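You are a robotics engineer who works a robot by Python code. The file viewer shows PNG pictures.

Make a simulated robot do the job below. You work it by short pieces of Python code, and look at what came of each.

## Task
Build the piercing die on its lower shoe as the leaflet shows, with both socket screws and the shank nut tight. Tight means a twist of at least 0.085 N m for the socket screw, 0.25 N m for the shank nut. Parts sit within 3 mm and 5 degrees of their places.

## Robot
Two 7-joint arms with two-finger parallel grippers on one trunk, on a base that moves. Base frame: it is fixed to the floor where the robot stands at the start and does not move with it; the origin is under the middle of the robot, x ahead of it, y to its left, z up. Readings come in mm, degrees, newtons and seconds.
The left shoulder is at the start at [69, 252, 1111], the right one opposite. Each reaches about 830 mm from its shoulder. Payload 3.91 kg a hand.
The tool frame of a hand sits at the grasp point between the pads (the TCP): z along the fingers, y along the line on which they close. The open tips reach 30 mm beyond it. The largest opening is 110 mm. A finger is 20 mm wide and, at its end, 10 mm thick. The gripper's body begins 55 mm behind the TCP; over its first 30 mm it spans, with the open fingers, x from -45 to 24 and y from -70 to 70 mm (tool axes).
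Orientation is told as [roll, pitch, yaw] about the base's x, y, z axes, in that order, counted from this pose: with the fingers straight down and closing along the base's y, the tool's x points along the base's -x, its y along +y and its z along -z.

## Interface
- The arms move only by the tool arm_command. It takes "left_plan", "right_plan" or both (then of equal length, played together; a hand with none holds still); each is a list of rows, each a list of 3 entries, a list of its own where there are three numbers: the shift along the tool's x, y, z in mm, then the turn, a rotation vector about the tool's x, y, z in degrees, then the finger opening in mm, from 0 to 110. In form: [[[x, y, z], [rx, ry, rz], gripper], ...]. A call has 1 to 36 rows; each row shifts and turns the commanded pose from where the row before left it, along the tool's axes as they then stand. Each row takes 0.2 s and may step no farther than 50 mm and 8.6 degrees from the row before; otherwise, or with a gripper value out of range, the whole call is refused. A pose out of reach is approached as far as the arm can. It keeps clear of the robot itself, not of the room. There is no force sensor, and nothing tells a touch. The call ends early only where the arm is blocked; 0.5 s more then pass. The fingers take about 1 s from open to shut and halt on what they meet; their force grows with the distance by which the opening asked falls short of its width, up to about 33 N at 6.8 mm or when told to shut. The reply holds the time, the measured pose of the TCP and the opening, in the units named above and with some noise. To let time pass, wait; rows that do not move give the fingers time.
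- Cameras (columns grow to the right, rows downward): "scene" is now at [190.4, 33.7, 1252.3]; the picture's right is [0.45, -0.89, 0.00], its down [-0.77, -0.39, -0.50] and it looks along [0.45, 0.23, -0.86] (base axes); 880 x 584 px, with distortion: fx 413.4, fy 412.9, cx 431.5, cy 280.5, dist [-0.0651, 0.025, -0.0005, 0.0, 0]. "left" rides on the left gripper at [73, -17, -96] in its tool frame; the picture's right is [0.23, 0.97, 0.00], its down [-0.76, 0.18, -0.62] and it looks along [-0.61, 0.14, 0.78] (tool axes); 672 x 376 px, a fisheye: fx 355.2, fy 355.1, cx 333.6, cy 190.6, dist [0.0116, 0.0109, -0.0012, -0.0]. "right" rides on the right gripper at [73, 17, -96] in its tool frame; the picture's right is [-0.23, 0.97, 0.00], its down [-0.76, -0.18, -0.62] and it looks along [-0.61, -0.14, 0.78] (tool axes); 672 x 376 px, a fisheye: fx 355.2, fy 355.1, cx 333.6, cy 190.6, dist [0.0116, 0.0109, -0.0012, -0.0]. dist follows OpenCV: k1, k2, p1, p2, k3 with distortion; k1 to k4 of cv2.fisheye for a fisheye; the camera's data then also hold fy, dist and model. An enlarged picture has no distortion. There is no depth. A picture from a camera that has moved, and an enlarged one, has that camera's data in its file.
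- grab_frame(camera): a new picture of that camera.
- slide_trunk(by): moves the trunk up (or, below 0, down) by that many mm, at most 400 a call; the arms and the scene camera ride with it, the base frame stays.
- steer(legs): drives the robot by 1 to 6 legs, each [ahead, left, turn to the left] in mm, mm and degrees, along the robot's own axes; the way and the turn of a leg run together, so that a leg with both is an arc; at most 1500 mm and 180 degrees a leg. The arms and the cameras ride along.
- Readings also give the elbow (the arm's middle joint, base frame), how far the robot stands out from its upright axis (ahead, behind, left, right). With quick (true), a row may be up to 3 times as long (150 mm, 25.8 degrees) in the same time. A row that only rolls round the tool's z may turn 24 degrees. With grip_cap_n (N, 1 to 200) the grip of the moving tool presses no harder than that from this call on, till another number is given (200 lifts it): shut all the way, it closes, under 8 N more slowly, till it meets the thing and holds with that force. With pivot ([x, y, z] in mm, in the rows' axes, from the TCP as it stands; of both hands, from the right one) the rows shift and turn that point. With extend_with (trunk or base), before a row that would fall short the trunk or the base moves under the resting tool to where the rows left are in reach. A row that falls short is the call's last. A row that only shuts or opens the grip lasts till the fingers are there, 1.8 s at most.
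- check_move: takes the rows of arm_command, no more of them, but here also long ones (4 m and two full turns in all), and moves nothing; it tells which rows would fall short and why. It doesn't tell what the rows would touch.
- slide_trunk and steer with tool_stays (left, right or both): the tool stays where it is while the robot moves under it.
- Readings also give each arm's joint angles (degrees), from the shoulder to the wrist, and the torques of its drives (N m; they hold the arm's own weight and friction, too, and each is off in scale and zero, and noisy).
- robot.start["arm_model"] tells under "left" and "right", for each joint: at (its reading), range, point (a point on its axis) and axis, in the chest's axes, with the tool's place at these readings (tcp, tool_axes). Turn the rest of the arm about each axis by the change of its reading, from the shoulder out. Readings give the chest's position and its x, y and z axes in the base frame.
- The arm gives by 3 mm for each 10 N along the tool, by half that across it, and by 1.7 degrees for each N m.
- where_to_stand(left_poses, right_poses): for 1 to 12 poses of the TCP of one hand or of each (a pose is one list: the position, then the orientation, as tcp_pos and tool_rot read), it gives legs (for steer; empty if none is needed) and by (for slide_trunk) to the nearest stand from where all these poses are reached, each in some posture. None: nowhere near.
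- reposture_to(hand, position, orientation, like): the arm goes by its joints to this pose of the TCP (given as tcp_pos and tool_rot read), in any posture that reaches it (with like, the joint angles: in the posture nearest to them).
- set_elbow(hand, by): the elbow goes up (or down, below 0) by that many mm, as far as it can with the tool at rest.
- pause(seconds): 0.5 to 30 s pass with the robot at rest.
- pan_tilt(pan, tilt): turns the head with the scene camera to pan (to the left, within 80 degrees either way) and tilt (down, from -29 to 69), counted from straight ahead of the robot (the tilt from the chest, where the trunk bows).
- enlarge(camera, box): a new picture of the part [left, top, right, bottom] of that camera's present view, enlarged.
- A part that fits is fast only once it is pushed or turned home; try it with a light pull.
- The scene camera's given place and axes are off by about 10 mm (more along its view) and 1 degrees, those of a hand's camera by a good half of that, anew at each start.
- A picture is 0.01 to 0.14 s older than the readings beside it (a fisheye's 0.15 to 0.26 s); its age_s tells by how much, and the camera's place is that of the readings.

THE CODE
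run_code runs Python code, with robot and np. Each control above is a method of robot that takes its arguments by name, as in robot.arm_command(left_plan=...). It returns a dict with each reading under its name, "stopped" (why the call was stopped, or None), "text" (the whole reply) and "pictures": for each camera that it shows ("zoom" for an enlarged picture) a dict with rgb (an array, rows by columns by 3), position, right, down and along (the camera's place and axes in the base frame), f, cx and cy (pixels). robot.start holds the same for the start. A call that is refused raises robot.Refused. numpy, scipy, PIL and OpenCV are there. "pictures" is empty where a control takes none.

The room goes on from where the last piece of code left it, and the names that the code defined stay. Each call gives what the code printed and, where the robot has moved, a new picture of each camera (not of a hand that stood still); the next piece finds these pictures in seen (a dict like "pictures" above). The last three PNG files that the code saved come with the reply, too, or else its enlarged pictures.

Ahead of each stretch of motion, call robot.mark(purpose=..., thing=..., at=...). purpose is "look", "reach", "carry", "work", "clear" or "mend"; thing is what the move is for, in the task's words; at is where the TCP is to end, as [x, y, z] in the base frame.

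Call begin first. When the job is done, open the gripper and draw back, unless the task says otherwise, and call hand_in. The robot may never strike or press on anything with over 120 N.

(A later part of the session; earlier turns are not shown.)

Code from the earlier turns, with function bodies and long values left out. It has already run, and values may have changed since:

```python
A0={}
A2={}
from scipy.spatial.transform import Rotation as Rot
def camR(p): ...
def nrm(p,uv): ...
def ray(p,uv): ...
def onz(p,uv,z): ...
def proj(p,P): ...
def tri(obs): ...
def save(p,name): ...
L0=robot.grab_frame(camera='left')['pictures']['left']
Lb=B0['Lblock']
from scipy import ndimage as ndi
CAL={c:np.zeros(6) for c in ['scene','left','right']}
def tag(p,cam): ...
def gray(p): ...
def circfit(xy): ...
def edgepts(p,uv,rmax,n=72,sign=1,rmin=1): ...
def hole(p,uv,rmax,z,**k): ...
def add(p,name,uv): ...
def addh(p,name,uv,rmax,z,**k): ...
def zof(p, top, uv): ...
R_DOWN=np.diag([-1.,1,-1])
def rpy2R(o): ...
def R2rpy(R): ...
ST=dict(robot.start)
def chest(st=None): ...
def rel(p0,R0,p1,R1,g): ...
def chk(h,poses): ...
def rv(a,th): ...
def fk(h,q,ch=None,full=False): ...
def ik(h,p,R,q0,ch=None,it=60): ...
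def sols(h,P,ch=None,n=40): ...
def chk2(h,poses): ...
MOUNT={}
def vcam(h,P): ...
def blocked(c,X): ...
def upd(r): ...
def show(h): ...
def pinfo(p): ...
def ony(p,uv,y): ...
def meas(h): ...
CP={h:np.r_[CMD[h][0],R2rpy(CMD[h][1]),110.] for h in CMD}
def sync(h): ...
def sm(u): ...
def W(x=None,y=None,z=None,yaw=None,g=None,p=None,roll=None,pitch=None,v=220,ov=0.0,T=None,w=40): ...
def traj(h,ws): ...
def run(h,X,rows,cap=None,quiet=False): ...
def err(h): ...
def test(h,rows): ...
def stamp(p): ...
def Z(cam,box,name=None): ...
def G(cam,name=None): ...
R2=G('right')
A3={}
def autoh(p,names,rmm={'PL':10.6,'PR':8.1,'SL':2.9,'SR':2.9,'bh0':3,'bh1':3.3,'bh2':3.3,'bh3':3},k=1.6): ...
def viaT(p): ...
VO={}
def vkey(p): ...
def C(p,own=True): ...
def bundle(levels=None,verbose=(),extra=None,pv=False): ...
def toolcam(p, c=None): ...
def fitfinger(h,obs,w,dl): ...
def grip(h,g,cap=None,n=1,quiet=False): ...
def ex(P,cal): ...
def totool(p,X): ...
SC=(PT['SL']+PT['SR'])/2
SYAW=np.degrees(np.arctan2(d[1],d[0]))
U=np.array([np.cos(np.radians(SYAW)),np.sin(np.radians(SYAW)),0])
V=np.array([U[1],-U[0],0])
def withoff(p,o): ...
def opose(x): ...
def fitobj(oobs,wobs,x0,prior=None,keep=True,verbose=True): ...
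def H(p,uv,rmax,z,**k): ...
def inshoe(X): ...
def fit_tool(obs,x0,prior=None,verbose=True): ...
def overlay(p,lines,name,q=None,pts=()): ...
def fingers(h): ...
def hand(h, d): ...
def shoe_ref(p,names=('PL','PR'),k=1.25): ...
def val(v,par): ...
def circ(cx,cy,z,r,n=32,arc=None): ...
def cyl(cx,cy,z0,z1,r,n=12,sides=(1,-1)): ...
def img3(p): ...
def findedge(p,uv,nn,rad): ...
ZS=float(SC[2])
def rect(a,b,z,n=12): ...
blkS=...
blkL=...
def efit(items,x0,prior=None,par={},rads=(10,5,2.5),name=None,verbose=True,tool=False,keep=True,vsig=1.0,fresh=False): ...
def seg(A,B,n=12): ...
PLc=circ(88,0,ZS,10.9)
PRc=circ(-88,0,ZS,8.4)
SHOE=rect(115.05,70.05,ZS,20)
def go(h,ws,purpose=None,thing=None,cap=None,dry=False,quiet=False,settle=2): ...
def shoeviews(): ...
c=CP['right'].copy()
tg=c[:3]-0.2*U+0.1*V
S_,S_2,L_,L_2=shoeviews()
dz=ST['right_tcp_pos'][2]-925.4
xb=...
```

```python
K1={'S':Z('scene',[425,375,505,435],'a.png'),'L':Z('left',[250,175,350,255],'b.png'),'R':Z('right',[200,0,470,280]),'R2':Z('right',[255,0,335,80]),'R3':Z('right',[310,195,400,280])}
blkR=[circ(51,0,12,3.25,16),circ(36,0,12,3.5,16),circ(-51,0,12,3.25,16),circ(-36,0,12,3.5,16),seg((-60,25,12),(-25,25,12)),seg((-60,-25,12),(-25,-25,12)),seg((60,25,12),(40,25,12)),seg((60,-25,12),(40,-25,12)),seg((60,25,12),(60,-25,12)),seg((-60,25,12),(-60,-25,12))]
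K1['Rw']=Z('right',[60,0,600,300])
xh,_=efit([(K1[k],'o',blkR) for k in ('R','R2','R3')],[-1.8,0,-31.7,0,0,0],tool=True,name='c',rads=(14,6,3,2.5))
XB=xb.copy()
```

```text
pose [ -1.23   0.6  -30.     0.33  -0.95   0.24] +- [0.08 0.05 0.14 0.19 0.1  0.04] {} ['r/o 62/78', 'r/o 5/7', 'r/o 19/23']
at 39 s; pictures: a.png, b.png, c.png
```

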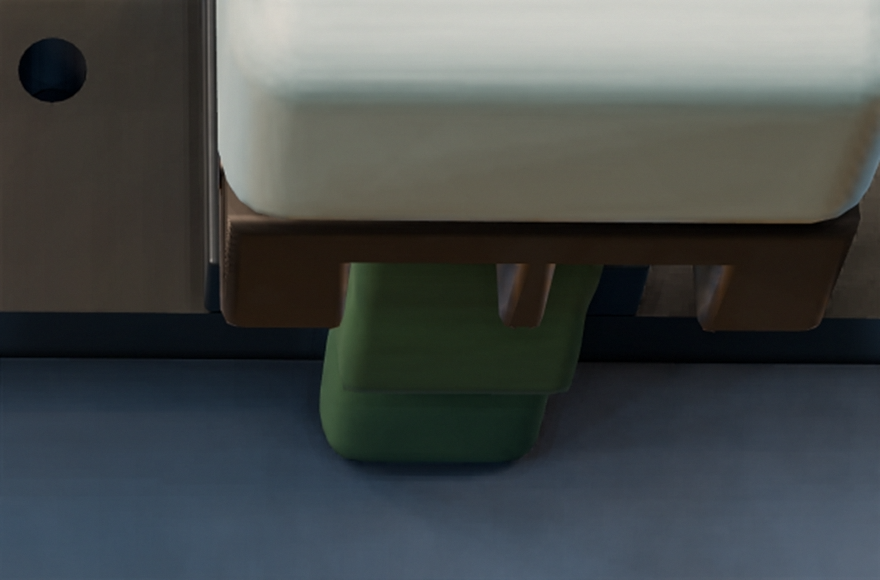

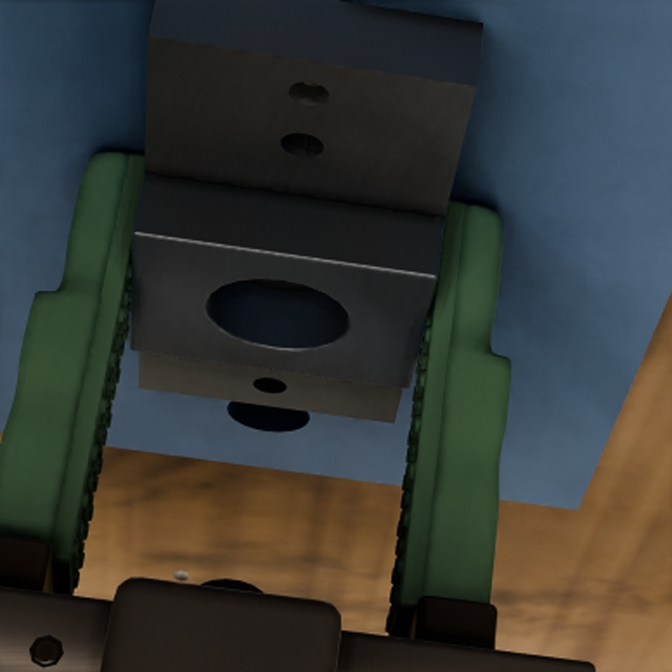

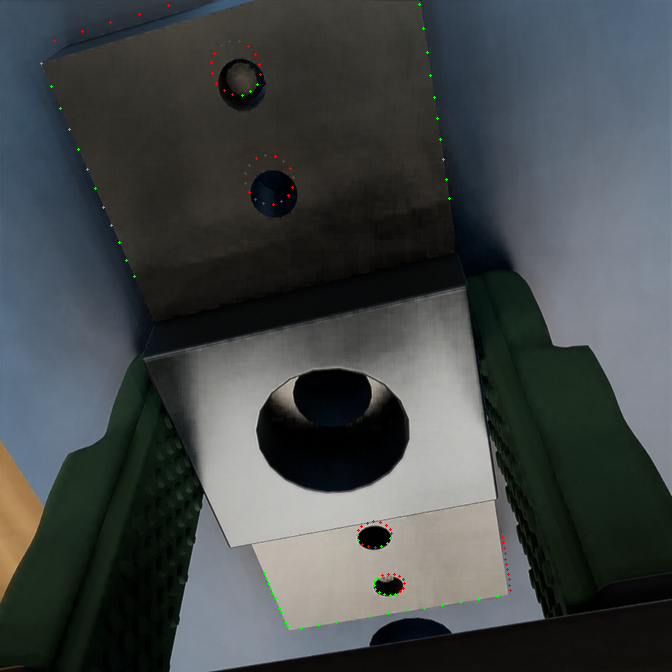

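```python
p=K1['R']
xh=fit_tool([(p,(-51,0,12),(242,84),1),(p,(-36,0,12),(274,193),1),(p,(36,0,12),(374,537),1),(p,(51,0,12),(388,586),1),(p,(60,-25,12),(289,630),1),(p,(60,25,12),(508,595),1),(p,(-60,-25,12),(43,62),1)],[0,0,-31,0,0,0])
xh,_=efit([(K1[k],'o',blkR) for k in ('R','R2','R3')],xh,tool=True,name='c',rads=(6,3,2.5))
def onplane(p,uv,P0,n):
    d=ray(p,uv);o=np.array(p['position']);return o+d*(((P0-o)@n)/(d@n))
def inblk(X): t,R=opose(XB);return R.T@(X-t)
t,Rb_=opose(XB)
q=C(K1['S'])
print('scene: finger sides',[inblk(onplane(q,uv,t+Rb_@[0,y,0],Rb_[:,1])) for uv,y in [((319,405),30),((546,405),30),((342,390),39),((570,392),39),((435,463),33)]])
q=C(K1['L'])
print('left: tip edges',[inblk(onplane(q,uv,t+Rb_@[10,0,0],Rb_[:,0])) for uv in [(143,154),(128,154),(105,152),(450,202),(466,205),(490,207)]])
print('reading',inblk(meas('right')[0]))
```

```text
in hand [  0.8    0.32 -31.28   0.23  -0.46  -0.1 ] +- [0.14 0.13 0.31 0.45 0.27 0.09] res [0.39 0.31 0.25 0.23 0.06 0.21 0.32]
pose [  0.68   0.29 -30.85   0.01  -0.02  -0.14] +- [0.05 0.04 0.11 0.17 0.08 0.03] {} ['r/o 124/127', 'r/o 25/34', 'r/o 36/47']
scene: finger sides [array([ 9.35, 30.  ,  1.07]), array([-12.9 ,  30.  ,   1.54]), array([ 8.91, 39.  , 29.29]), array([-11.87,  39.  ,  29.23]), array([-2.44, 33.  , -6.33])]
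left: tip edges [array([10.  , 26.53,  2.3 ]), array([10.  , 29.01,  2.74]), array([10.  , 32.87,  3.02]), array([ 10.  , -26.52,   2.76]), array([ 10.  , -29.33,   2.88]), array([ 10.  , -33.51,   2.57])]
reading [-1.73  0.26 31.84]
at 39 s; pictures: c.png
```

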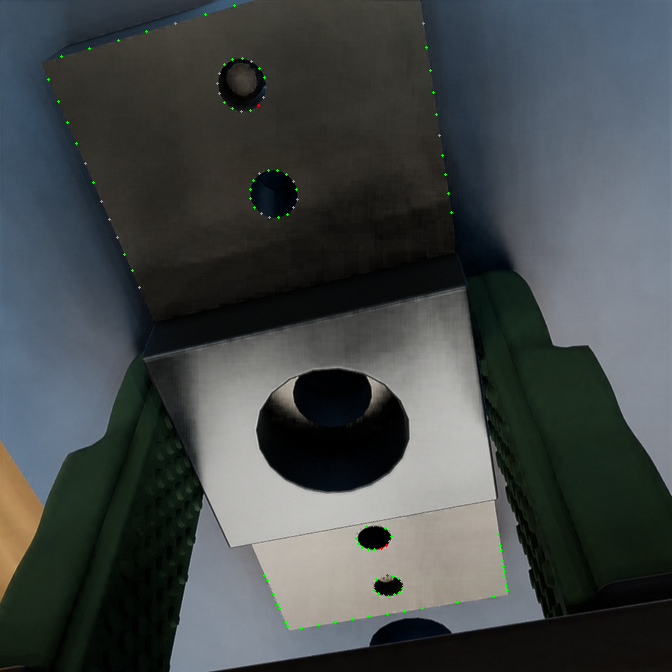

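```python
q=toolcam(K1['R']);TC={}
TC['right']=(q['position']+R_DOWN@[0.97,-0.29,-1.05],Rot.from_rotvec(np.radians([0,0,-0.14])).as_matrix()@camR(q))
TC['right']=(Rot.from_rotvec(np.radians([0,0,-0.14])).as_matrix()@q['position']+R_DOWN@[0.97,-0.29,-1.05],TC['right'][1])
q=toolcam(L0);TC['left']=(q['position'],camR(q))
def toolcam(p,c=None):
    q=dict(p);q['position']=TC[p['cam']][0];q['right'],q['down'],q['along']=TC[p['cam']][1].T;return q
print(TC['right'][0])
xh,_=efit([(K1[k],'o',blkR) for k in ('R','R2','R3')],[1.65,0,-31.9,0,0,0],tool=True,rads=(6,3,2.5))
Rm=MOUNT['right'][1];CAL['right']=np.r_[Rm.T@(TC['right'][0]-[73,17,-96]),np.degrees(Rot.from_matrix(Rm.T@TC['right'][1]).as_rotvec())];print(CAL['right'])
for k in [k for k in VO if k[0]=='right']: del VO[k]
pp,Rt=meas('right');q=C(K1['L'])
print('box edge',[Rt.T@(onplane(q,uv,pp+Rt@[-45,0,0],Rt[:,0])-pp) for uv in [(120,580),(336,602)]])
K1['S3']=Z('scene',[400,230,650,430],'a.png');K1['L3']=Z('left',[190,200,400,300],'b.png')
# key handle
for p,uv in [(A2['key'],[(545,120),(465,52),(622,213)])]:
    print([zof(p,np.array([630.5,-244.5,0]),u) for u in [(545,122),(527,208),(478,443)]])
K1['rackS']=Z('scene',[700,170,880,290],'c.png')
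```

```text
[ 68.78  16.92 -91.64]
pose [  1.64   0.   -31.88   0.02  -0.01   0.  ] +- [0.05 0.04 0.11 0.17 0.08 0.03] {} ['r/o 124/127', 'r/o 25/34', 'r/o 34/47']
[ 0.89  0.51  5.99 -0.15 -0.25  0.59]
box edge [array([-45.  ,  14.88, -59.77]), array([-45.  , -15.15, -58.93])]
[np.float64(989.7147854102961), np.float64(965.0415203559368), np.float64(887.2125351087536)]
at 39 s; pictures: a.png, b.png, c.png
```

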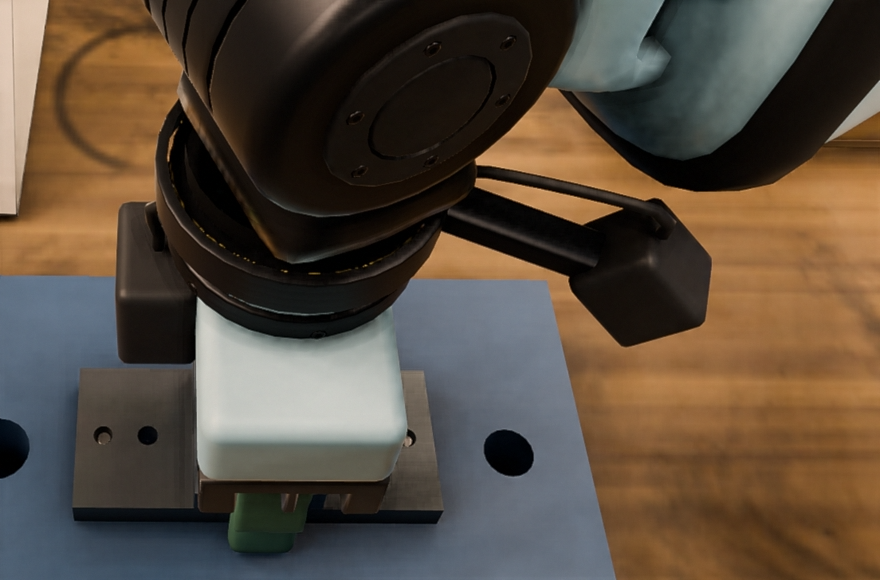

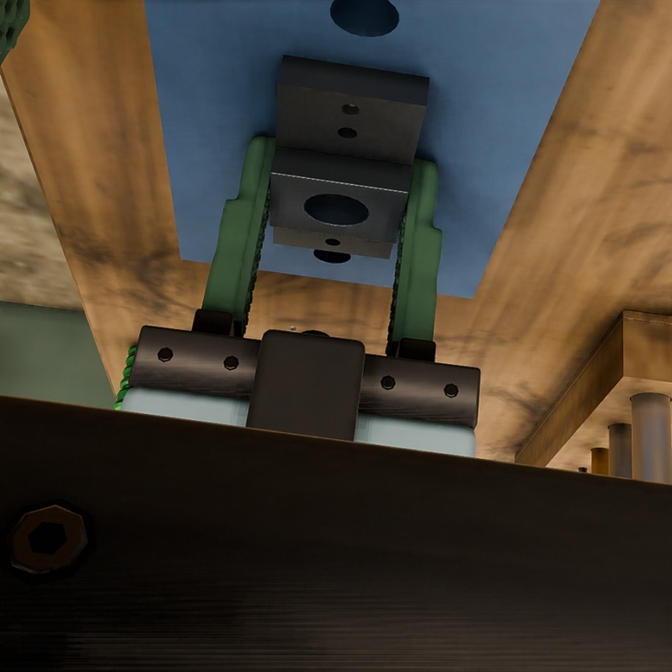

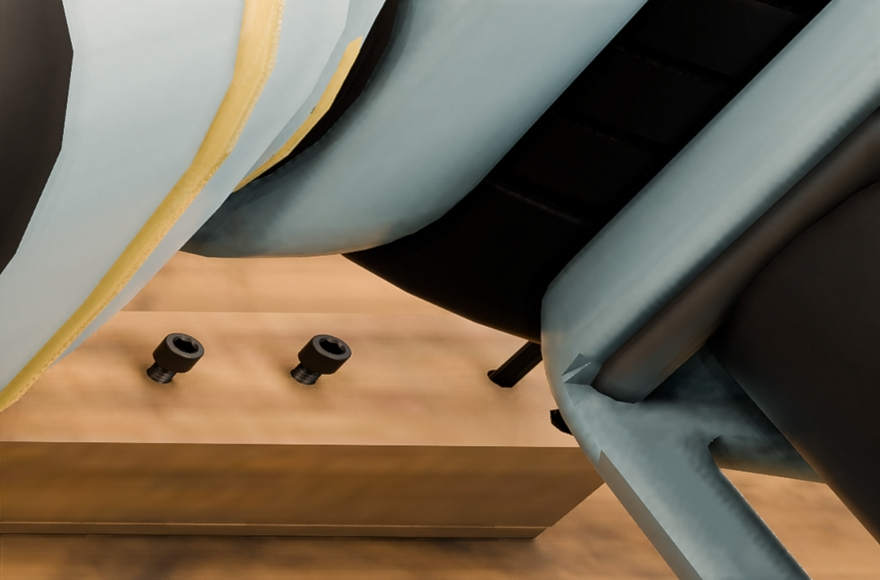

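```python
q=C(K1['L3'])
print('rail',[Rt.T@(onplane(q,uv,pp+Rt@[-20,0,0],Rt[:,0])-pp) for uv in [(143,326),(480,369),(132,388),(478,430),(122,410)]])
q=C(K1['S3'])
print('cam housing',[Rt.T@(onplane(q,uv,pp+Rt@[0,y,0],Rt[:,1])-pp) for uv,y in [((622,346),35),((706,325),35),((570,285),25),((711,262),25),((665,200),5)]])
print('wrist',[Rt.T@(onplane(q,uv,pp,Rt[:,1])-pp) for uv in [(157,150),(440,230),(180,70)]])
RK=[A0['rack'],A2['rack'],A2['key'],A2['strip'],A3['rack'],K1['rackS'],Lb]
for n,obs in dict(s1=[(A0['rack'],(492,371)),(A2['key'],(185,494)),(A2['strip'],(463,508)),(A3['rack'],(658,374)),(K1['rackS'],(184,345)),(Lb,(130,418))],
  s2=[(A0['rack'],(592,393)),(A2['key'],(314,457)),(A2['strip'],(612,465)),(K1['rackS'],(332,345)),(Lb,(64,414))],
  h1=[(A2['key'],(182,530)),(K1['rackS'],(160,375)),(A0['rack'],(477,388)),(Lb,(145,412))],
  kb=[(A2['key'],(478,444)),(K1['rackS'],(501,378)),(A0['rack'],(710,443))]).items():
    print(n,tri([(C(p),uv) for p,uv in obs]))
save(Z('scene',[700,170,880,290]),'z.png') if 0 else None
q=C(A2['key'])
for z in (985,990): print(z,onz(q,[(443,50),(487,43),(650,205),(603,224)],z))
print(onz(C(R2),[(97,243),(128,275)],988))
```

```text
rail [array([-20.  ,  55.05, -53.82]), array([-20.  , -56.12, -53.83]), array([-20.  ,  53.68, -74.47]), array([-20.  , -56.79, -74.45]), array([-20.  ,  55.03, -81.71])]
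cam housing [array([  73.9 ,   35.  , -106.49]), array([  89.89,   35.  , -116.39]), array([  60.94,   25.  , -117.01]), array([  89.92,   25.  , -127.1 ]), array([  86.16,    5.  , -123.24])]
wrist [array([ -34.92,   -0.  , -134.64]), array([  37.11,    0.  , -102.8 ]), array([ -30.07,   -0.  , -162.25])]
s1 (array([ 613.49, -148.27,  900.94]), [0.22, 0.46, 0.7, 0.24, 0.41, 1.76])
s2 (array([ 619.32, -187.64,  901.56]), [0.44, 0.45, 0.7, 0.56, 1.85])
h1 (array([ 613.13, -148.34,  889.7 ]), [0.75, 0.36, 0.57, 0.28])
kb (array([ 627.67, -242.17,  889.89]), [0.38, 0.13, 0.34])
985 [[ 677.84 -236.23  985.  ]
 [ 678.44 -249.22  985.  ]
 [ 595.62 -259.64  985.  ]
 [ 590.77 -244.91  985.  ]]
990 [[ 669.35 -232.24  990.  ]
 [ 669.94 -244.99  990.  ]
 [ 588.58 -255.23  990.  ]
 [ 583.81 -240.76  990.  ]]
[[ 572.03 -240.78  988.  ]
 [ 607.87 -225.25  988.  ]]
at 39 s; pictures: none, as the robot has not moved
```

```python
print(ST['right_elbow'])
S1P=np.array([613.4,-148.3,901.2]);S2P=np.array([619.3,-187.6,901.2])
EO=np.array([1.2,1.0,-1.0])   # reading minus command in free air, roughly
c=CP['right'].copy()
go('right',[W(g=62,z=c[2]+1.5,T=0.4),W(z=985,v=170)],'clear','die block',settle=0,quiet=True)
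go('right',[W(530,-140,1000,g=28,yaw=98.6,pitch=0,roll=0),W(p=(S1P-EO)[:2],ov=0.55,v=150),W(z=950,ov=0.4,v=120)],'reach','socket screw')
N1={'R':Z('right',[270,50,390,170],'a.png'),'Rw':Z('right',[150,0,520,280],'b.png')}
```

```text
[511.5, -96.6, 1079.7]
right [613.8, -148.1, 949.9] [0.1, 0.1, 98.6] w 28.8 q [106.9, 80.4, -70.8, 104.0, 89.7, -97.5, -51.5] tau [10.99, 3.01, 8.56, 0.64, 0.07, -0.05, 0.15] stopped None t 44.3
  meas-cmd [ 1.6   1.2  -0.1  -0.11  0.08 -0.  ]
at 44 s; pictures: scene, right, a.png, b.png
```

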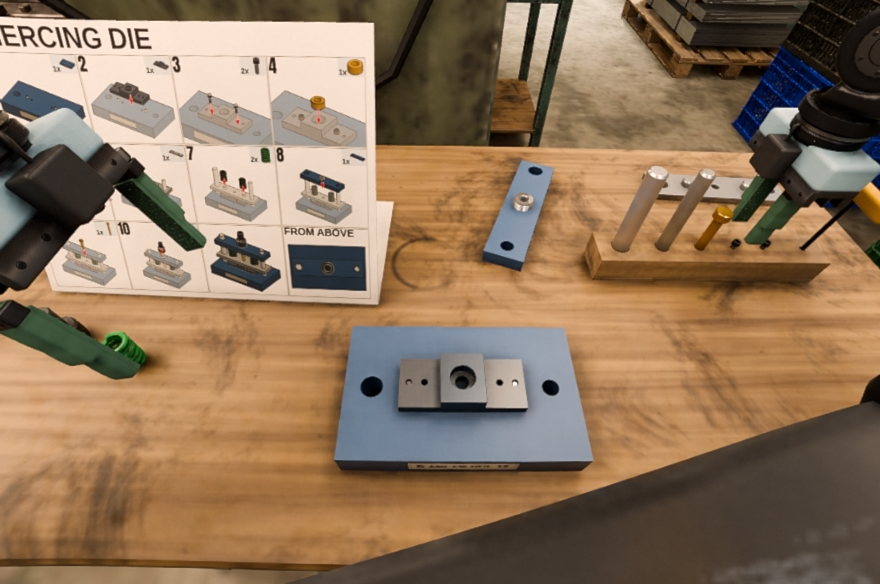

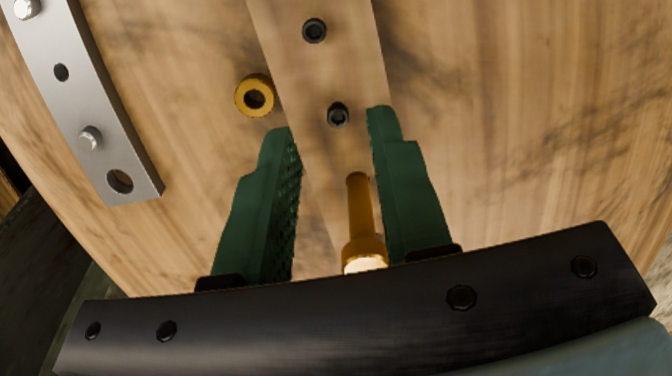

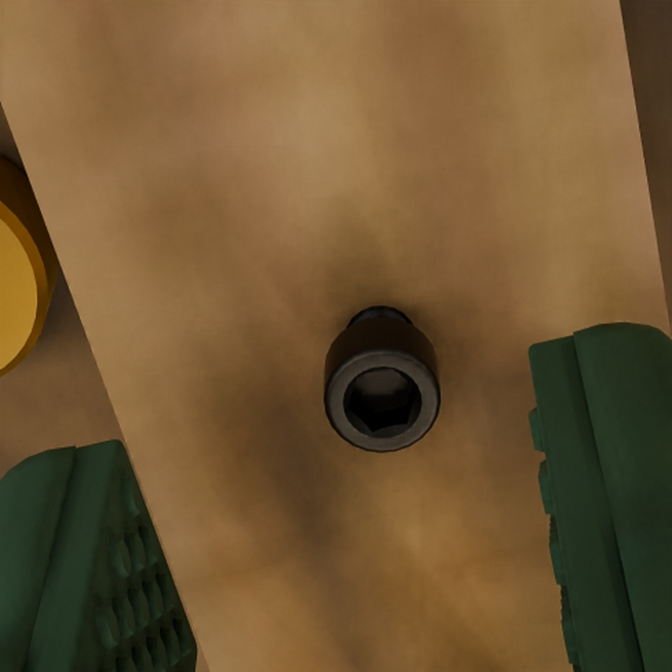

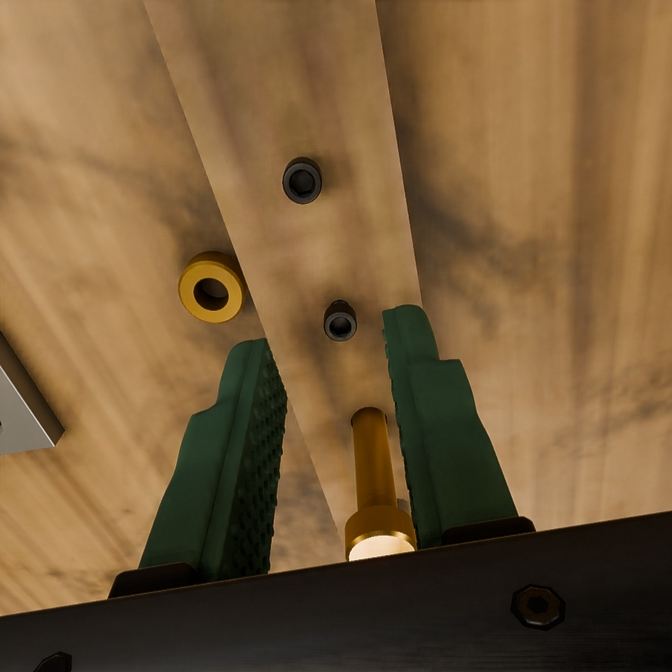

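```python
N1['S']=Z('scene',[705,195,815,265]);N1['R2']=Z('right',[275,0,355,70]);N1['But']=Z('right',[215,55,315,135],'c.png')
p=N1['R'];q=toolcam(p)
e=edgepts(p,(382,400),48,sign=1,rmin=25)
for z in (47,48.7,50.5):
    P=onz(q,np.array([(324,400),(441,400),(382,452),(382,348)],float),z);print(z,R_DOWN@P.mean(0),np.linalg.norm(P[0]-P[1]))
HEAD=[circ(0,0,'zc','r',20,arc=(100,260)),cyl(0,0,'zb','zc','r',8),circ(0,0,'zb','r',14,arc=(-75,75))]
xw,pr=efit([(N1['R'],'o',HEAD),(N1['S'],'o',HEAD),(K1['rackS'],'o',HEAD),(A2['key'],'o',HEAD),(A2['strip'],'o',HEAD)],[*S1P,0,0,0],prior=[2,2,2,.5,.5,.01],par=dict(r=(5,.3),zc=(-0.6,.01),zb=(-6.5,1)),name='ab',rads=(12,6,3,2.5))
print(R_DOWN@totool(N1['R'],xw[:3]))
```

```text
47 [  0.73   2.52 -47.  ] 9.659245272330992
48.7 [  1.59   2.34 -48.7 ] 9.777687801596212
50.5 [  2.49   2.16 -50.5 ] 9.90309753846526
pose [ 613.35 -149.02  901.73   -0.03   -0.05   -0.  ] +- [0.75 0.64 0.82 0.47 0.47 0.01] {'r': (4.83, 0.04), 'zc': (-0.6, 0.01), 'zb': (-6.33, 0.13)} ['r/o 21/26', 's/o 46/49', 's/o 48/49', 's/o 47/50', 's/o 48/49']
  in shoe frame [-361.1   190.44   15.64] dyaw -98.85  views [('r', array([-0.34,  0.38,  0.15, -0.03, -0.03, -0.01])), ('s', array([ 0.01,  0.07,  0.  , -0.01,  0.  ,  0.01])), ('s', array([ 0.02,  0.1 , -0.03, -0.02,  0.01,  0.02])), ('s', array([ 0.09,  0.07,  0.01, -0.02,  0.02,  0.  ]))]
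[ -0.     1.63 -47.49]
at 44 s; pictures: c.png, a.png, b.png
```

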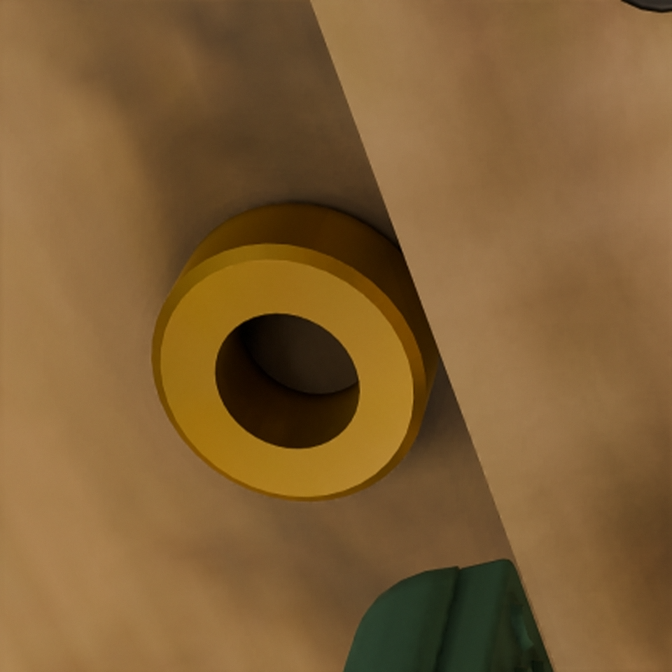

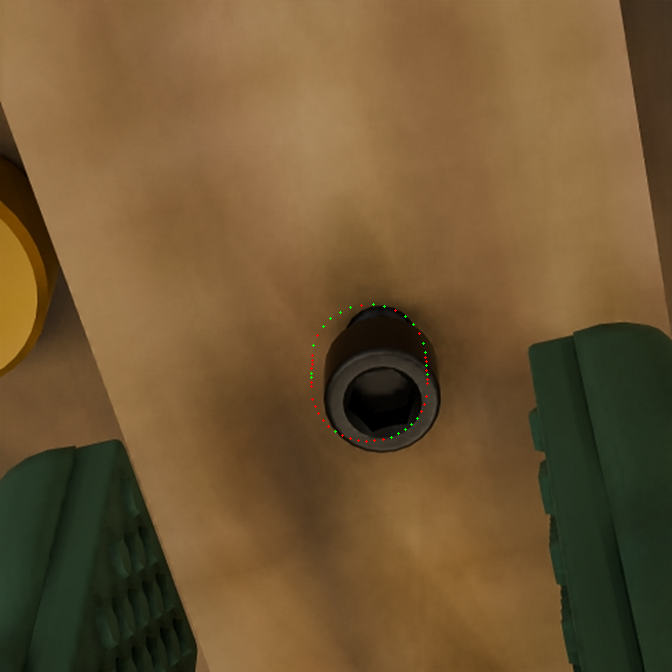

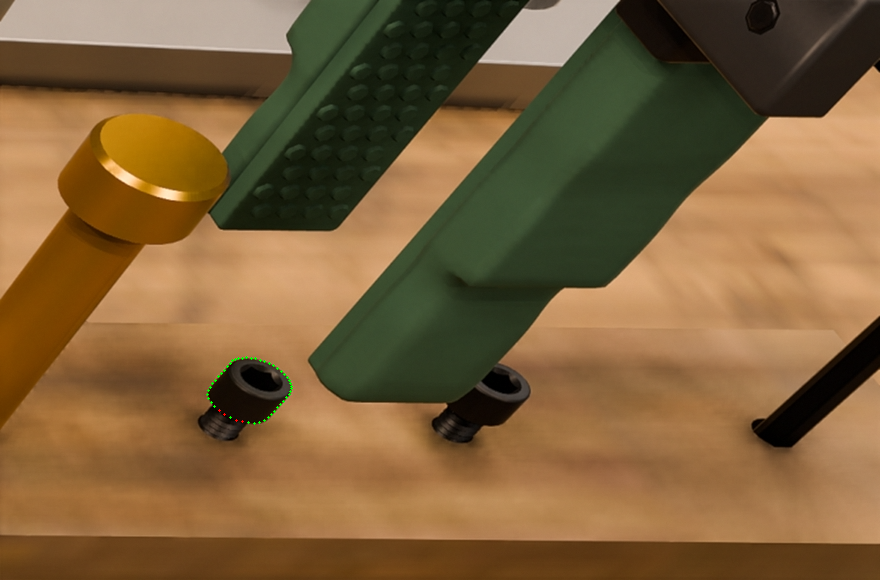

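```python
HEAD=[circ(0,0,-0.6,4.83,24,arc=(95,265)),cyl(0,0,-6.3,-0.6,4.83,8),circ(0,0,-6.3,4.83,14,arc=(-80,80))]
xh,_=efit([(N1['R'],'o',HEAD)],[1.1,2.45,-47.8,0,0,0],prior=[2,2,1,.5,.5,.01],tool=True,rads=(8,4,2.5))
tg=CP['right'][:3]+hand('right',[xh[0],xh[1],xh[2]+22.2])
go('right',[W(p=tg,T=0.9,g=18)],'reach','socket screw')
N1['R3']=Z('right',[290,95,390,195])
xh,_=efit([(N1['R3'],'o',HEAD)],[0,0,-22.2,0,0,0],prior=[2,2,1,.5,.5,.01],tool=True,rads=(24,12,6,3),name='a')
```

```text
pose [  1.25   2.38 -47.45  -0.1    0.04   0.  ] +- [0.26 0.06 0.49 0.42 0.49 0.01] {} ['r/o 51/52']
right [609.1, -148.7, 923.2] [0.1, 0.1, 98.6] w 18.1 q [103.9, 81.2, -72.0, 105.3, 88.5, -93.5, -51.1] tau [10.08, 3.2, 8.84, 0.79, -0.01, -0.08, 0.09] stopped None t 45.8
  meas-cmd [-0.56 -0.28 -1.55 -0.11  0.08 -0.  ]
pose [  0.02  -1.74 -23.17   0.01  -0.01   0.  ] +- [0.33 0.1  0.54 0.48 0.5  0.01] {} ['r/o 22/39']
at 46 s; pictures: scene, right, a.png
```

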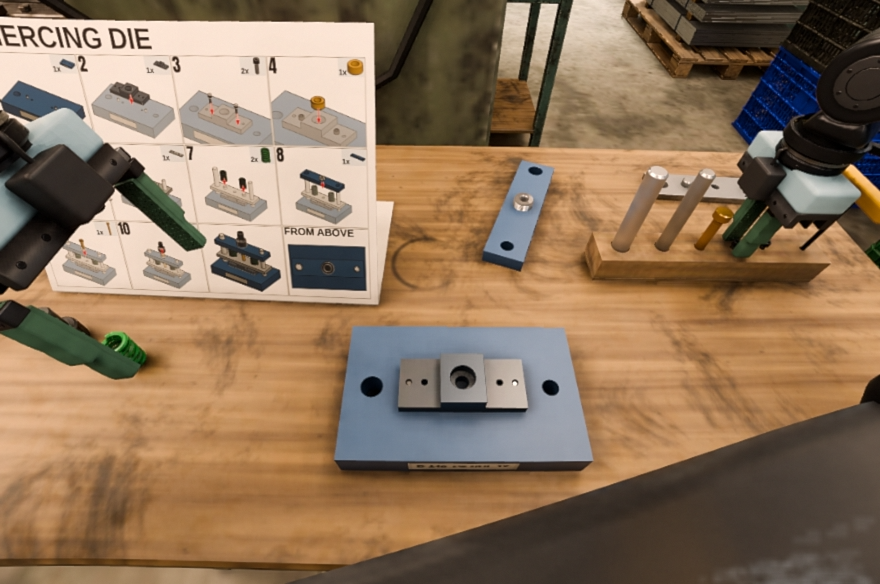

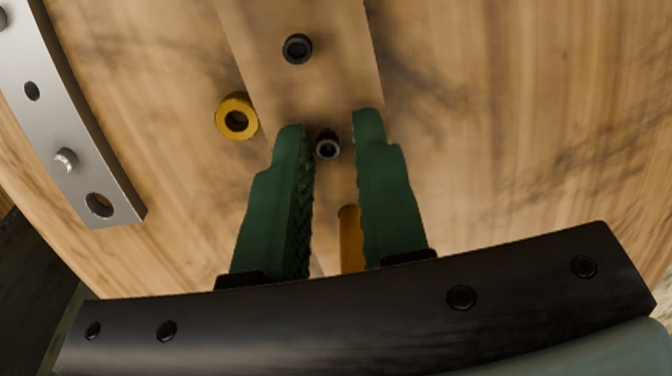

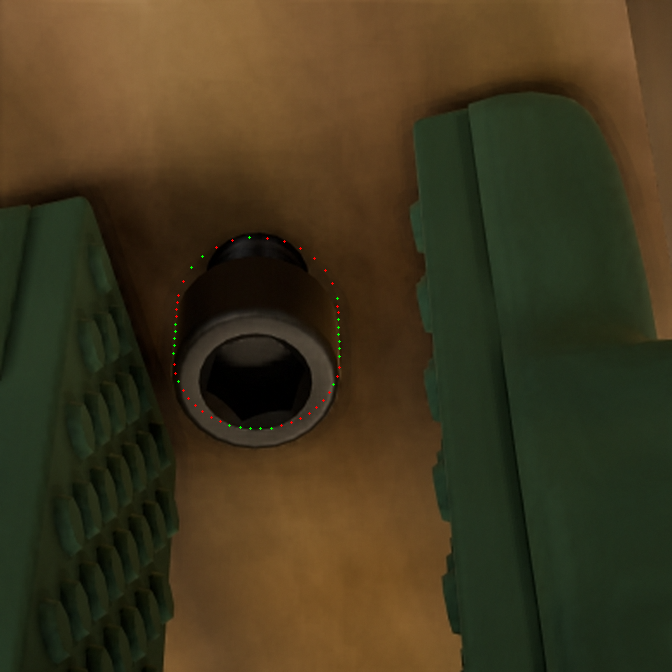

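```python
p0=np.array(ST['right_tcp_pos']);print(ST['chest position'],ST['chest axes'][0])
tg=CP['right'][:3]+hand('right',[0,-0.8,0])
go('right',[W(p=tg,T=0.4)],'reach','socket screw')
print(R_DOWN@meas('right')[1].T@(np.array(ST['right_tcp_pos'])-p0),ST['chest position'],ST['chest axes'][0])
N1['R3']=Z('right',[290,95,390,195])
xh,_=efit([(N1['R3'],'o',HEAD)],[1.2,-1.74-(R_DOWN@meas('right')[1].T@(np.array(ST['right_tcp_pos'])-p0))[1],-22.2,0,0,0],prior=[2,2,1,.5,.5,.01],tool=True,rads=(12,6,3),name='a')
```

```text
[59.4, 133.1, 1117.9] [0.7983, 0.3538, -0.4874]
right [609.1, -148.6, 923.2] [0.1, 0.1, 98.6] w 18.1 q [103.9, 81.2, -72.0, 105.2, 88.5, -93.5, -51.1] tau [10.69, 3.28, 8.74, 0.77, 0.03, -0.05, 0.08] stopped None t 46.7
  meas-cmd [-1.35 -0.3  -1.55 -0.11  0.08 -0.  ]
[ 0.1  -0.01  0.  ] [59.4, 133.1, 1117.9] [0.7983, 0.3538, -0.4873]
pose [  0.95  -2.17 -22.13   0.04  -0.01   0.  ] +- [0.48 0.15 0.73 0.48 0.5  0.01] {} ['r/o 15/30']
at 47 s; pictures: scene, a.png
```

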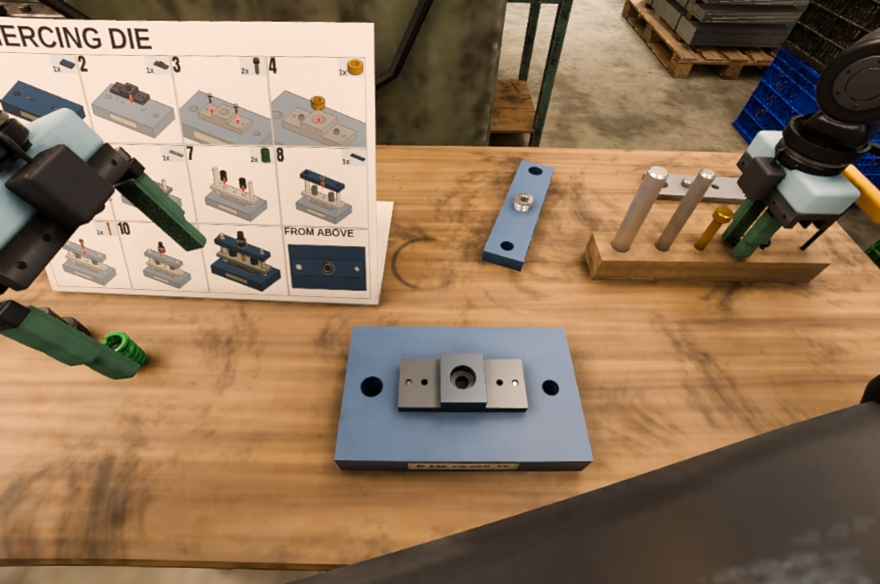

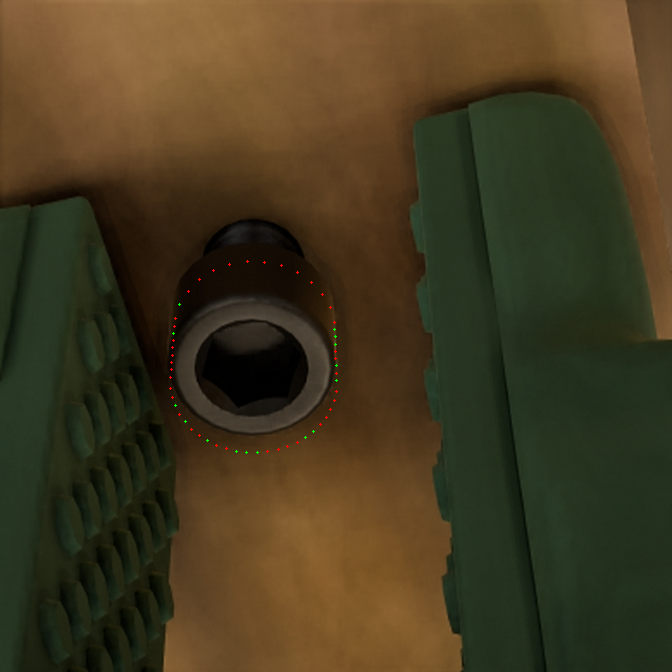

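```python
import functools
go=functools.partial(go,settle=3)
def aimpx(p,uv,z):  # point seen at uv, z below the TCP -> hand frame
    return R_DOWN@onz(toolcam(p),np.array(uv,float),z)
print(aimpx(N1['R3'],(252,365),22))
p0=np.array(ST['right_tcp_pos'])
tg=CP['right'][:3]+hand('right',[0,-1.8,0])
go('right',[W(p=tg,T=0.4)],'reach','socket screw')
d=R_DOWN@meas('right')[1].T@(np.array(ST['right_tcp_pos'])-p0);print(d)
N1['R4']=Z('right',[290,95,390,195])
xh,_=efit([(N1['R4'],'o',HEAD)],[*(aimpx(N1['R3'],(252,365),22)-d),0,0,0],prior=[2,2,1,.5,.5,.01],tool=True,rads=(12,6,3),name='a')
```

```text
[ -0.74  -1.82 -22.  ]
right [612.9, -146.2, 924.7] [0.1, 0.1, 98.6] w 18.1 q [103.9, 80.7, -71.9, 104.6, 88.4, -93.7, -51.2] tau [10.49, 3.48, 8.58, 1.1, 0.07, -0.03, 0.08] stopped None t 47.8
  meas-cmd [ 0.67  1.83 -0.05 -0.11  0.08 -0.  ]
[ 1.8  -4.11  1.51]
pose [ -2.09   1.97 -24.09  -0.01  -0.01   0.  ] +- [0.35 0.09 0.62 0.49 0.5  0.01] {} ['r/o 16/36']
at 48 s; pictures: scene, a.png
```

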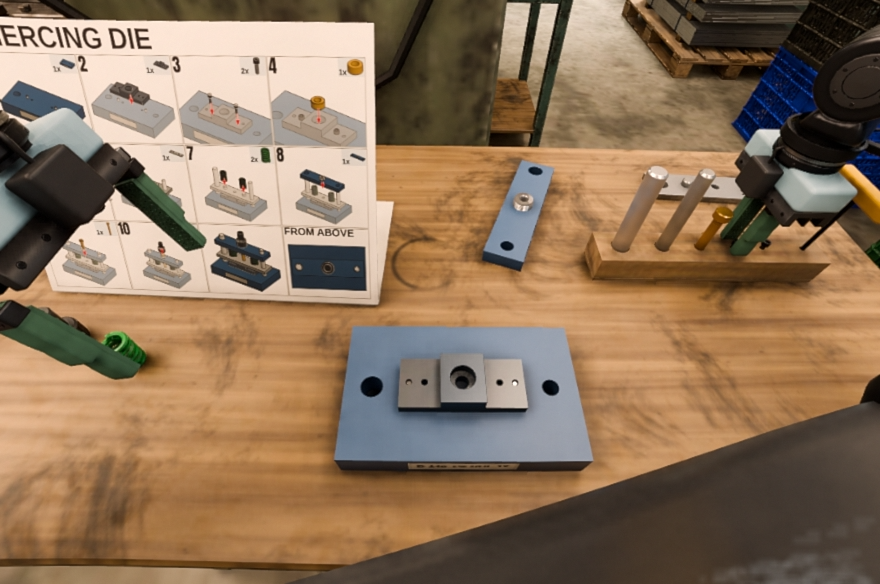

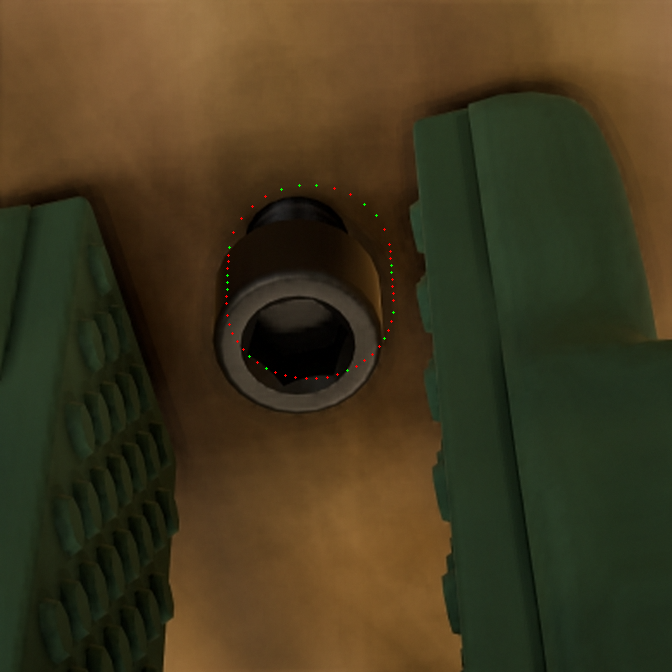

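```python
def grads(p):
    if 'gr' not in p:
        s=max(1.0,p['f']/1400);p['gr']=[(ndi.gaussian_filter(c,s,order=(0,1)),ndi.gaussian_filter(c,s,order=(1,0))) for c in img3(p)]
    return p['gr']
def coarse(items,x0,rng=(4,4,0),step=0.2,par={},tool=False):
    x0=np.array(x0,float);pr={k:v[0] for k,v in par.items()}
    g=np.stack(np.meshgrid(*[np.arange(-r,r+1e-6,step) if r else [0.] for r in rng],indexing='ij'),-1).reshape(-1,3);sc=np.zeros(len(g))
    for p,kind,prims in items:
        if kind!='o': continue
        q=toolcam(p) if tool else C(p);t,R=opose(x0);M=R_DOWN if tool else np.eye(3);t,R=M@t,M@R
        c=R.T@(q['position']-t);PTs=[f(c,pr) for f in prims];P=np.concatenate([a for a,b in PTs])@R.T+t;T=np.concatenate([b for a,b in PTs])@R.T
        uv=proj(q,P);d=proj(q,P+0.05*T)-uv;d/=np.linalg.norm(d,axis=1)[:,None];nn=np.c_[-d[:,1],d[:,0]]
        J=np.stack([(proj(q,P+M[:,i])-proj(q,P-M[:,i]))/2 for i in range(3)],-1);Q=uv[None]+np.einsum('nij,gj->gni',J,g)
        h_,w_=p['rgb'].shape[:2];iu=np.clip(np.round(Q[...,0]).astype(int),0,w_-1);iv=np.clip(np.round(Q[...,1]).astype(int),0,h_-1)
        m=np.sqrt(sum((gx[iv,iu]*nn[:,0]+gy[iv,iu]*nn[:,1])**2 for gx,gy in grads(p))/3);sc+=np.sqrt(np.minimum(m,12)).sum(1)
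    x0[:3]+=g[sc.argmax()];return x0
def hfit(p,prims,x0,rng=(4,4,0),prior=[2,2,.7,.5,.5,.01],par={},name=None,step=0.15,rads=(6,3,2.5),**k):
    it=[(q,'o',prims) for q in (p if isinstance(p,list) else [p])]
    return efit(it,coarse(it,x0,rng,step,par,True),prior=prior,par=par,tool=True,rads=rads,name=name,**k)
for k in ('R3','R4'): xh,_=hfit(N1[k],HEAD,[0,0,-22,0,0,0],name='a')
```

```text
pose [ -0.27  -1.97 -22.49   0.12  -0.06   0.  ] +- [0.28 0.09 0.45 0.43 0.49 0.01] {} ['r/o 33/50']
pose [ -1.14   0.94 -22.43   0.1   -0.03   0.  ] +- [0.28 0.08 0.45 0.41 0.49 0.01] {} ['r/o 34/51']
at 48 s; pictures: a.png
```

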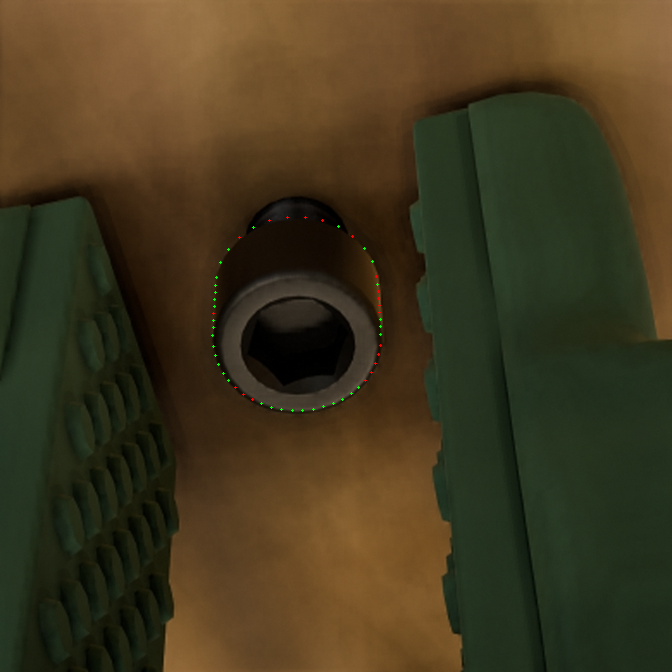

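```python
robot.mark(purpose='reach',thing='socket screw',at=ST['right_tcp_pos'])
grip('right',0)
HL=XB[:3]+36*U;HR=XB[:3]-36*U
c=CP['right'].copy()
go('right',[W(z=c[2]+26,T=0.8),W(z=995,ov=0.4,v=150),W(530,-140,ov=0.5,v=150),W(p=(HL-EO)[:2],ov=0.5,yaw=98.85),W(z=961,ov=0.45,v=80)],'carry','socket screw')
N2={'R':Z('right',[280,70,400,200],'a.png'),'L':Z('left',[262,140,332,235],'b.png'),'S':Z('scene',[375,330,485,415],'c.png')}
```

```text
right [612.9, -146.2, 924.7] [0.1, 0.1, 98.6] w 8.7 q [103.9, 80.7, -71.9, 104.6, 88.4, -93.6, -51.2] tau [10.73, 3.26, 8.64, 0.85, 0.05, -0.07, 0.06] stopped None t 48.4
  meas-cmd [ 0.67  1.83 -0.05 -0.11  0.08 -0.  ]
right [362.0, 212.9, 959.8] [0.1, 0.1, 98.6] w 8.7 q [118.8, 22.9, -80.8, 123.3, 94.6, -97.8, 26.0] tau [15.69, -0.21, 8.11, -0.01, 0.09, -0.08, 0.06] stopped None t 53.7
  meas-cmd [-0.57 -0.33 -1.2  -0.11  0.08 -0.25]
at 54 s; pictures: scene, right, a.png, b.png, c.png
```

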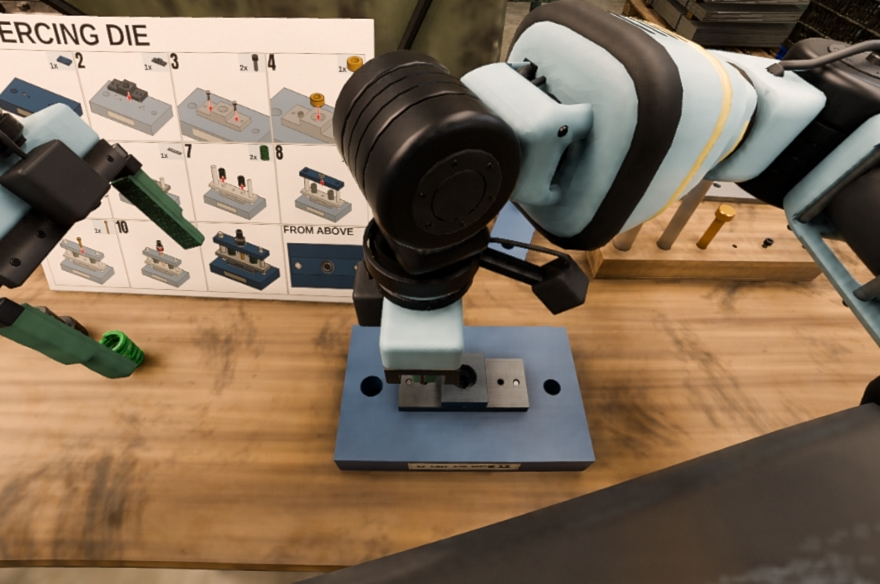

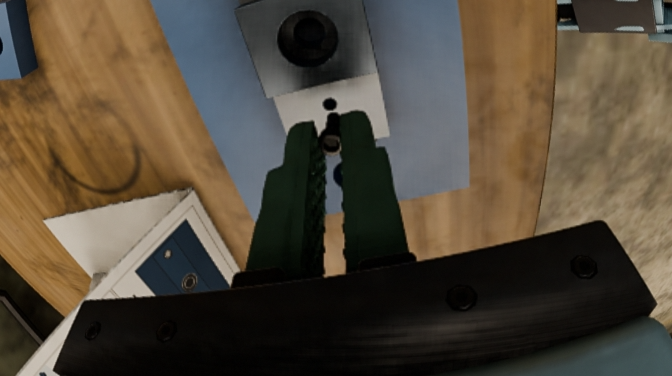

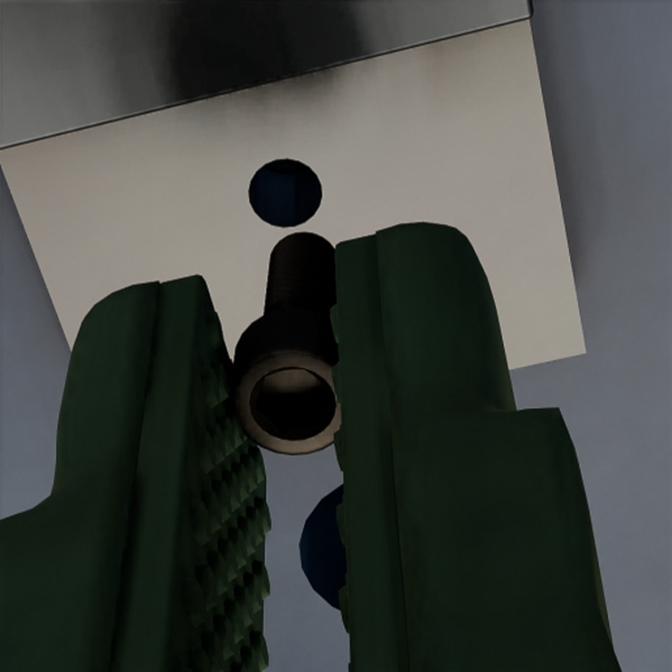

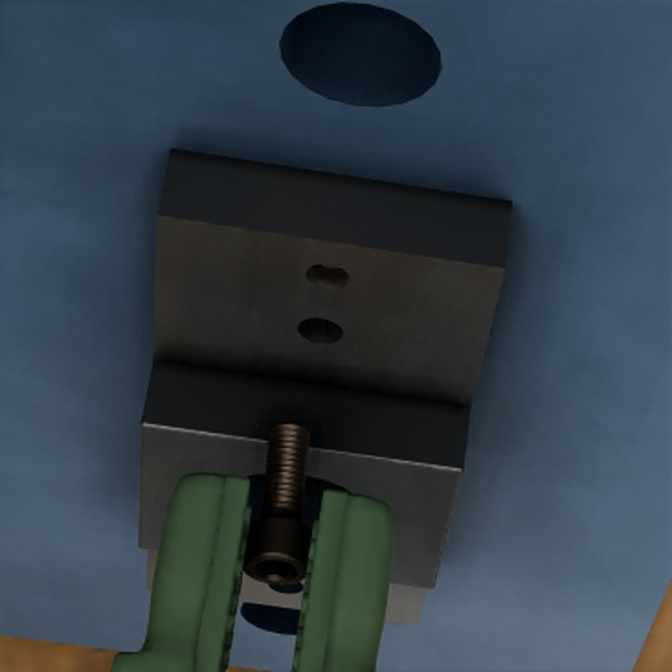

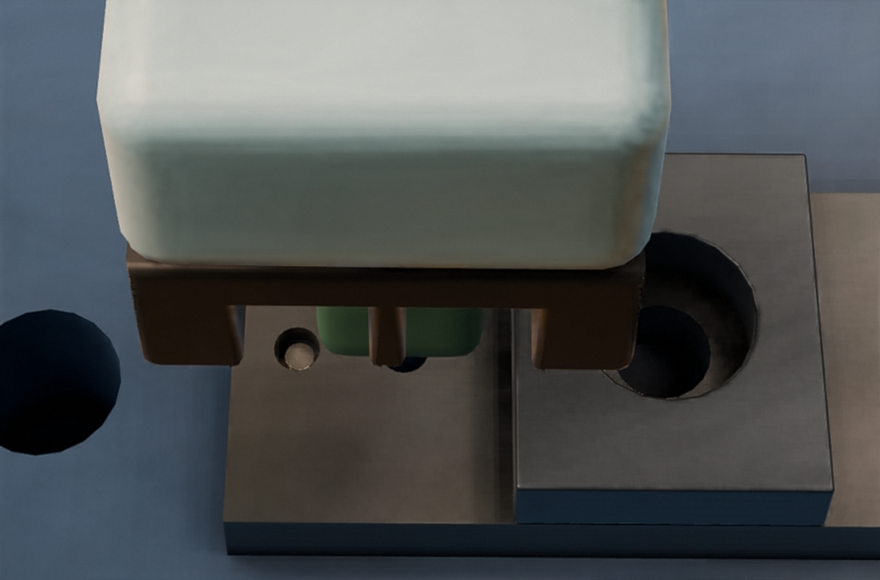

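```python
bx,by=0.22,0.31
def bseg(A,B,n=10): return seg((A[0]+bx,A[1]+by,A[2]+ZS),(B[0]+bx,B[1]+by,B[2]+ZS),n)
def bc(x,z,r,n=16,arc=None): return circ(x+bx,by,z+ZS,r,n,arc)
BW=[bc(51,12,3.25),bc(36,12,3.5),bc(-51,12,3.25),bc(-36,12,3.5),bseg((60,25,12),(22,25,12)),bseg((60,-25,12),(22,-25,12)),bseg((60,25,12),(60,-25,12)),bseg((-60,25,12),(-22,25,12)),bseg((-60,-25,12),(-22,-25,12)),bseg((-60,25,12),(-60,-25,12))]
WL=[PLc]+SHOE+BW+[bseg((60,25,0),(60,-25,0))]
WR=[PLc,PRc]+SHOE+BW
def resect(ps,prims,name=None,rads=(20,10,5,2.5),verbose=False):
    efit([(p,'w',prims) for p in ps],np.zeros(6),rads=rads,name=name,verbose=verbose,fresh=True);return VO[vkey(ps[0])]
def refL():
    p=Z('left',[220,85,385,250]);return p,resect([p],WL,rads=(10,5,2.5))
def refR(box=[150,0,500,240]):
    p=Z('right',box);return p,resect([p],WR,rads=(12,6,3,2.5))
def handpose(p):   # true TCP pose from a resected hand picture
    Cw=C(p);Rt=camR(Cw)@TC[p['cam']][1].T;return Cw['position']-Rt@TC[p['cam']][0],Rt
N2['Lw'],o=refL();print(o);N2['Rw'],o=refR();print(o)
pp,Rt=handpose(N2['Rw']);print(pp,R2rpy(Rt),ST['right_tcp_pos'],CP['right'])
SCR=[circ(0,0,-0.6,4.83,16,arc=(120,240)),circ(0,0,0,3.35,24),cyl(0,0,lambda p:-p['L']+1.5,-11,'rs',10),circ(0,0,lambda p:-p['L']+0.4,'rs',12,arc=(-70,70)),circ(0,0,-6.3,4.83,12,arc=(-60,60))]
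par=dict(L=(24,3),rs=(2.9,.2))
x0=np.r_[pp+Rt@[1.1,0,22.4],0,0,SYAW]
for k in ('R','L'): print(proj(C(N2[k]),np.array([x0[:3],x0[:3]-[0,0,22],x0[:3]-[0,0,26]])))
xs,pr=efit([(N2['R'],'o',SCR),(N2['L'],'o',SCR),(N2['Lw'],'w',WL),(N2['L'],'w',WL),(N2['Rw'],'w',WR),(N2['R'],'w',WR)],x0,prior=[2,2,2,3,3,.01],par=par,name='ab',rads=(14,8,4,2.5))
```

```text
[0.5  0.3  0.89 0.08 0.01 0.14]
[-0.05 -0.02 -0.74 -0.03 -0.13  0.1 ]
[362.61 213.89 960.7 ] [ 0.03 -0.04 98.62] [362.0, 212.9, 959.8] [362.57 213.23 961.     0.     0.    98.85   0.  ]
[[293.32 402.97]
 [293.24 267.59]
 [293.23 246.24]]
[[273.62 568.92]
 [294.5  436.53]
 [298.15 413.38]]
pose [362.88 212.76 938.66   2.36  -0.08  98.85] +- [0.08 0.1  0.08 0.21 0.23 0.01] {'L': (23.26, 0.1), 'rs': (2.89, 0.04)} ['r/o 58/70', 'l/o 56/77', 'l/w 211/224', 'l/w 132/147', 'r/w 107/121', 'r/w 42/51']
  in shoe frame [34.9  -1.42 52.57] dyaw -0.00  views [('r', array([-0.11, -0.04, -0.64, -0.01, -0.13,  0.11])), ('l', array([0.49, 0.32, 0.97, 0.08, 0.  , 0.16]))]
at 54 s; pictures: a.png, b.png
```

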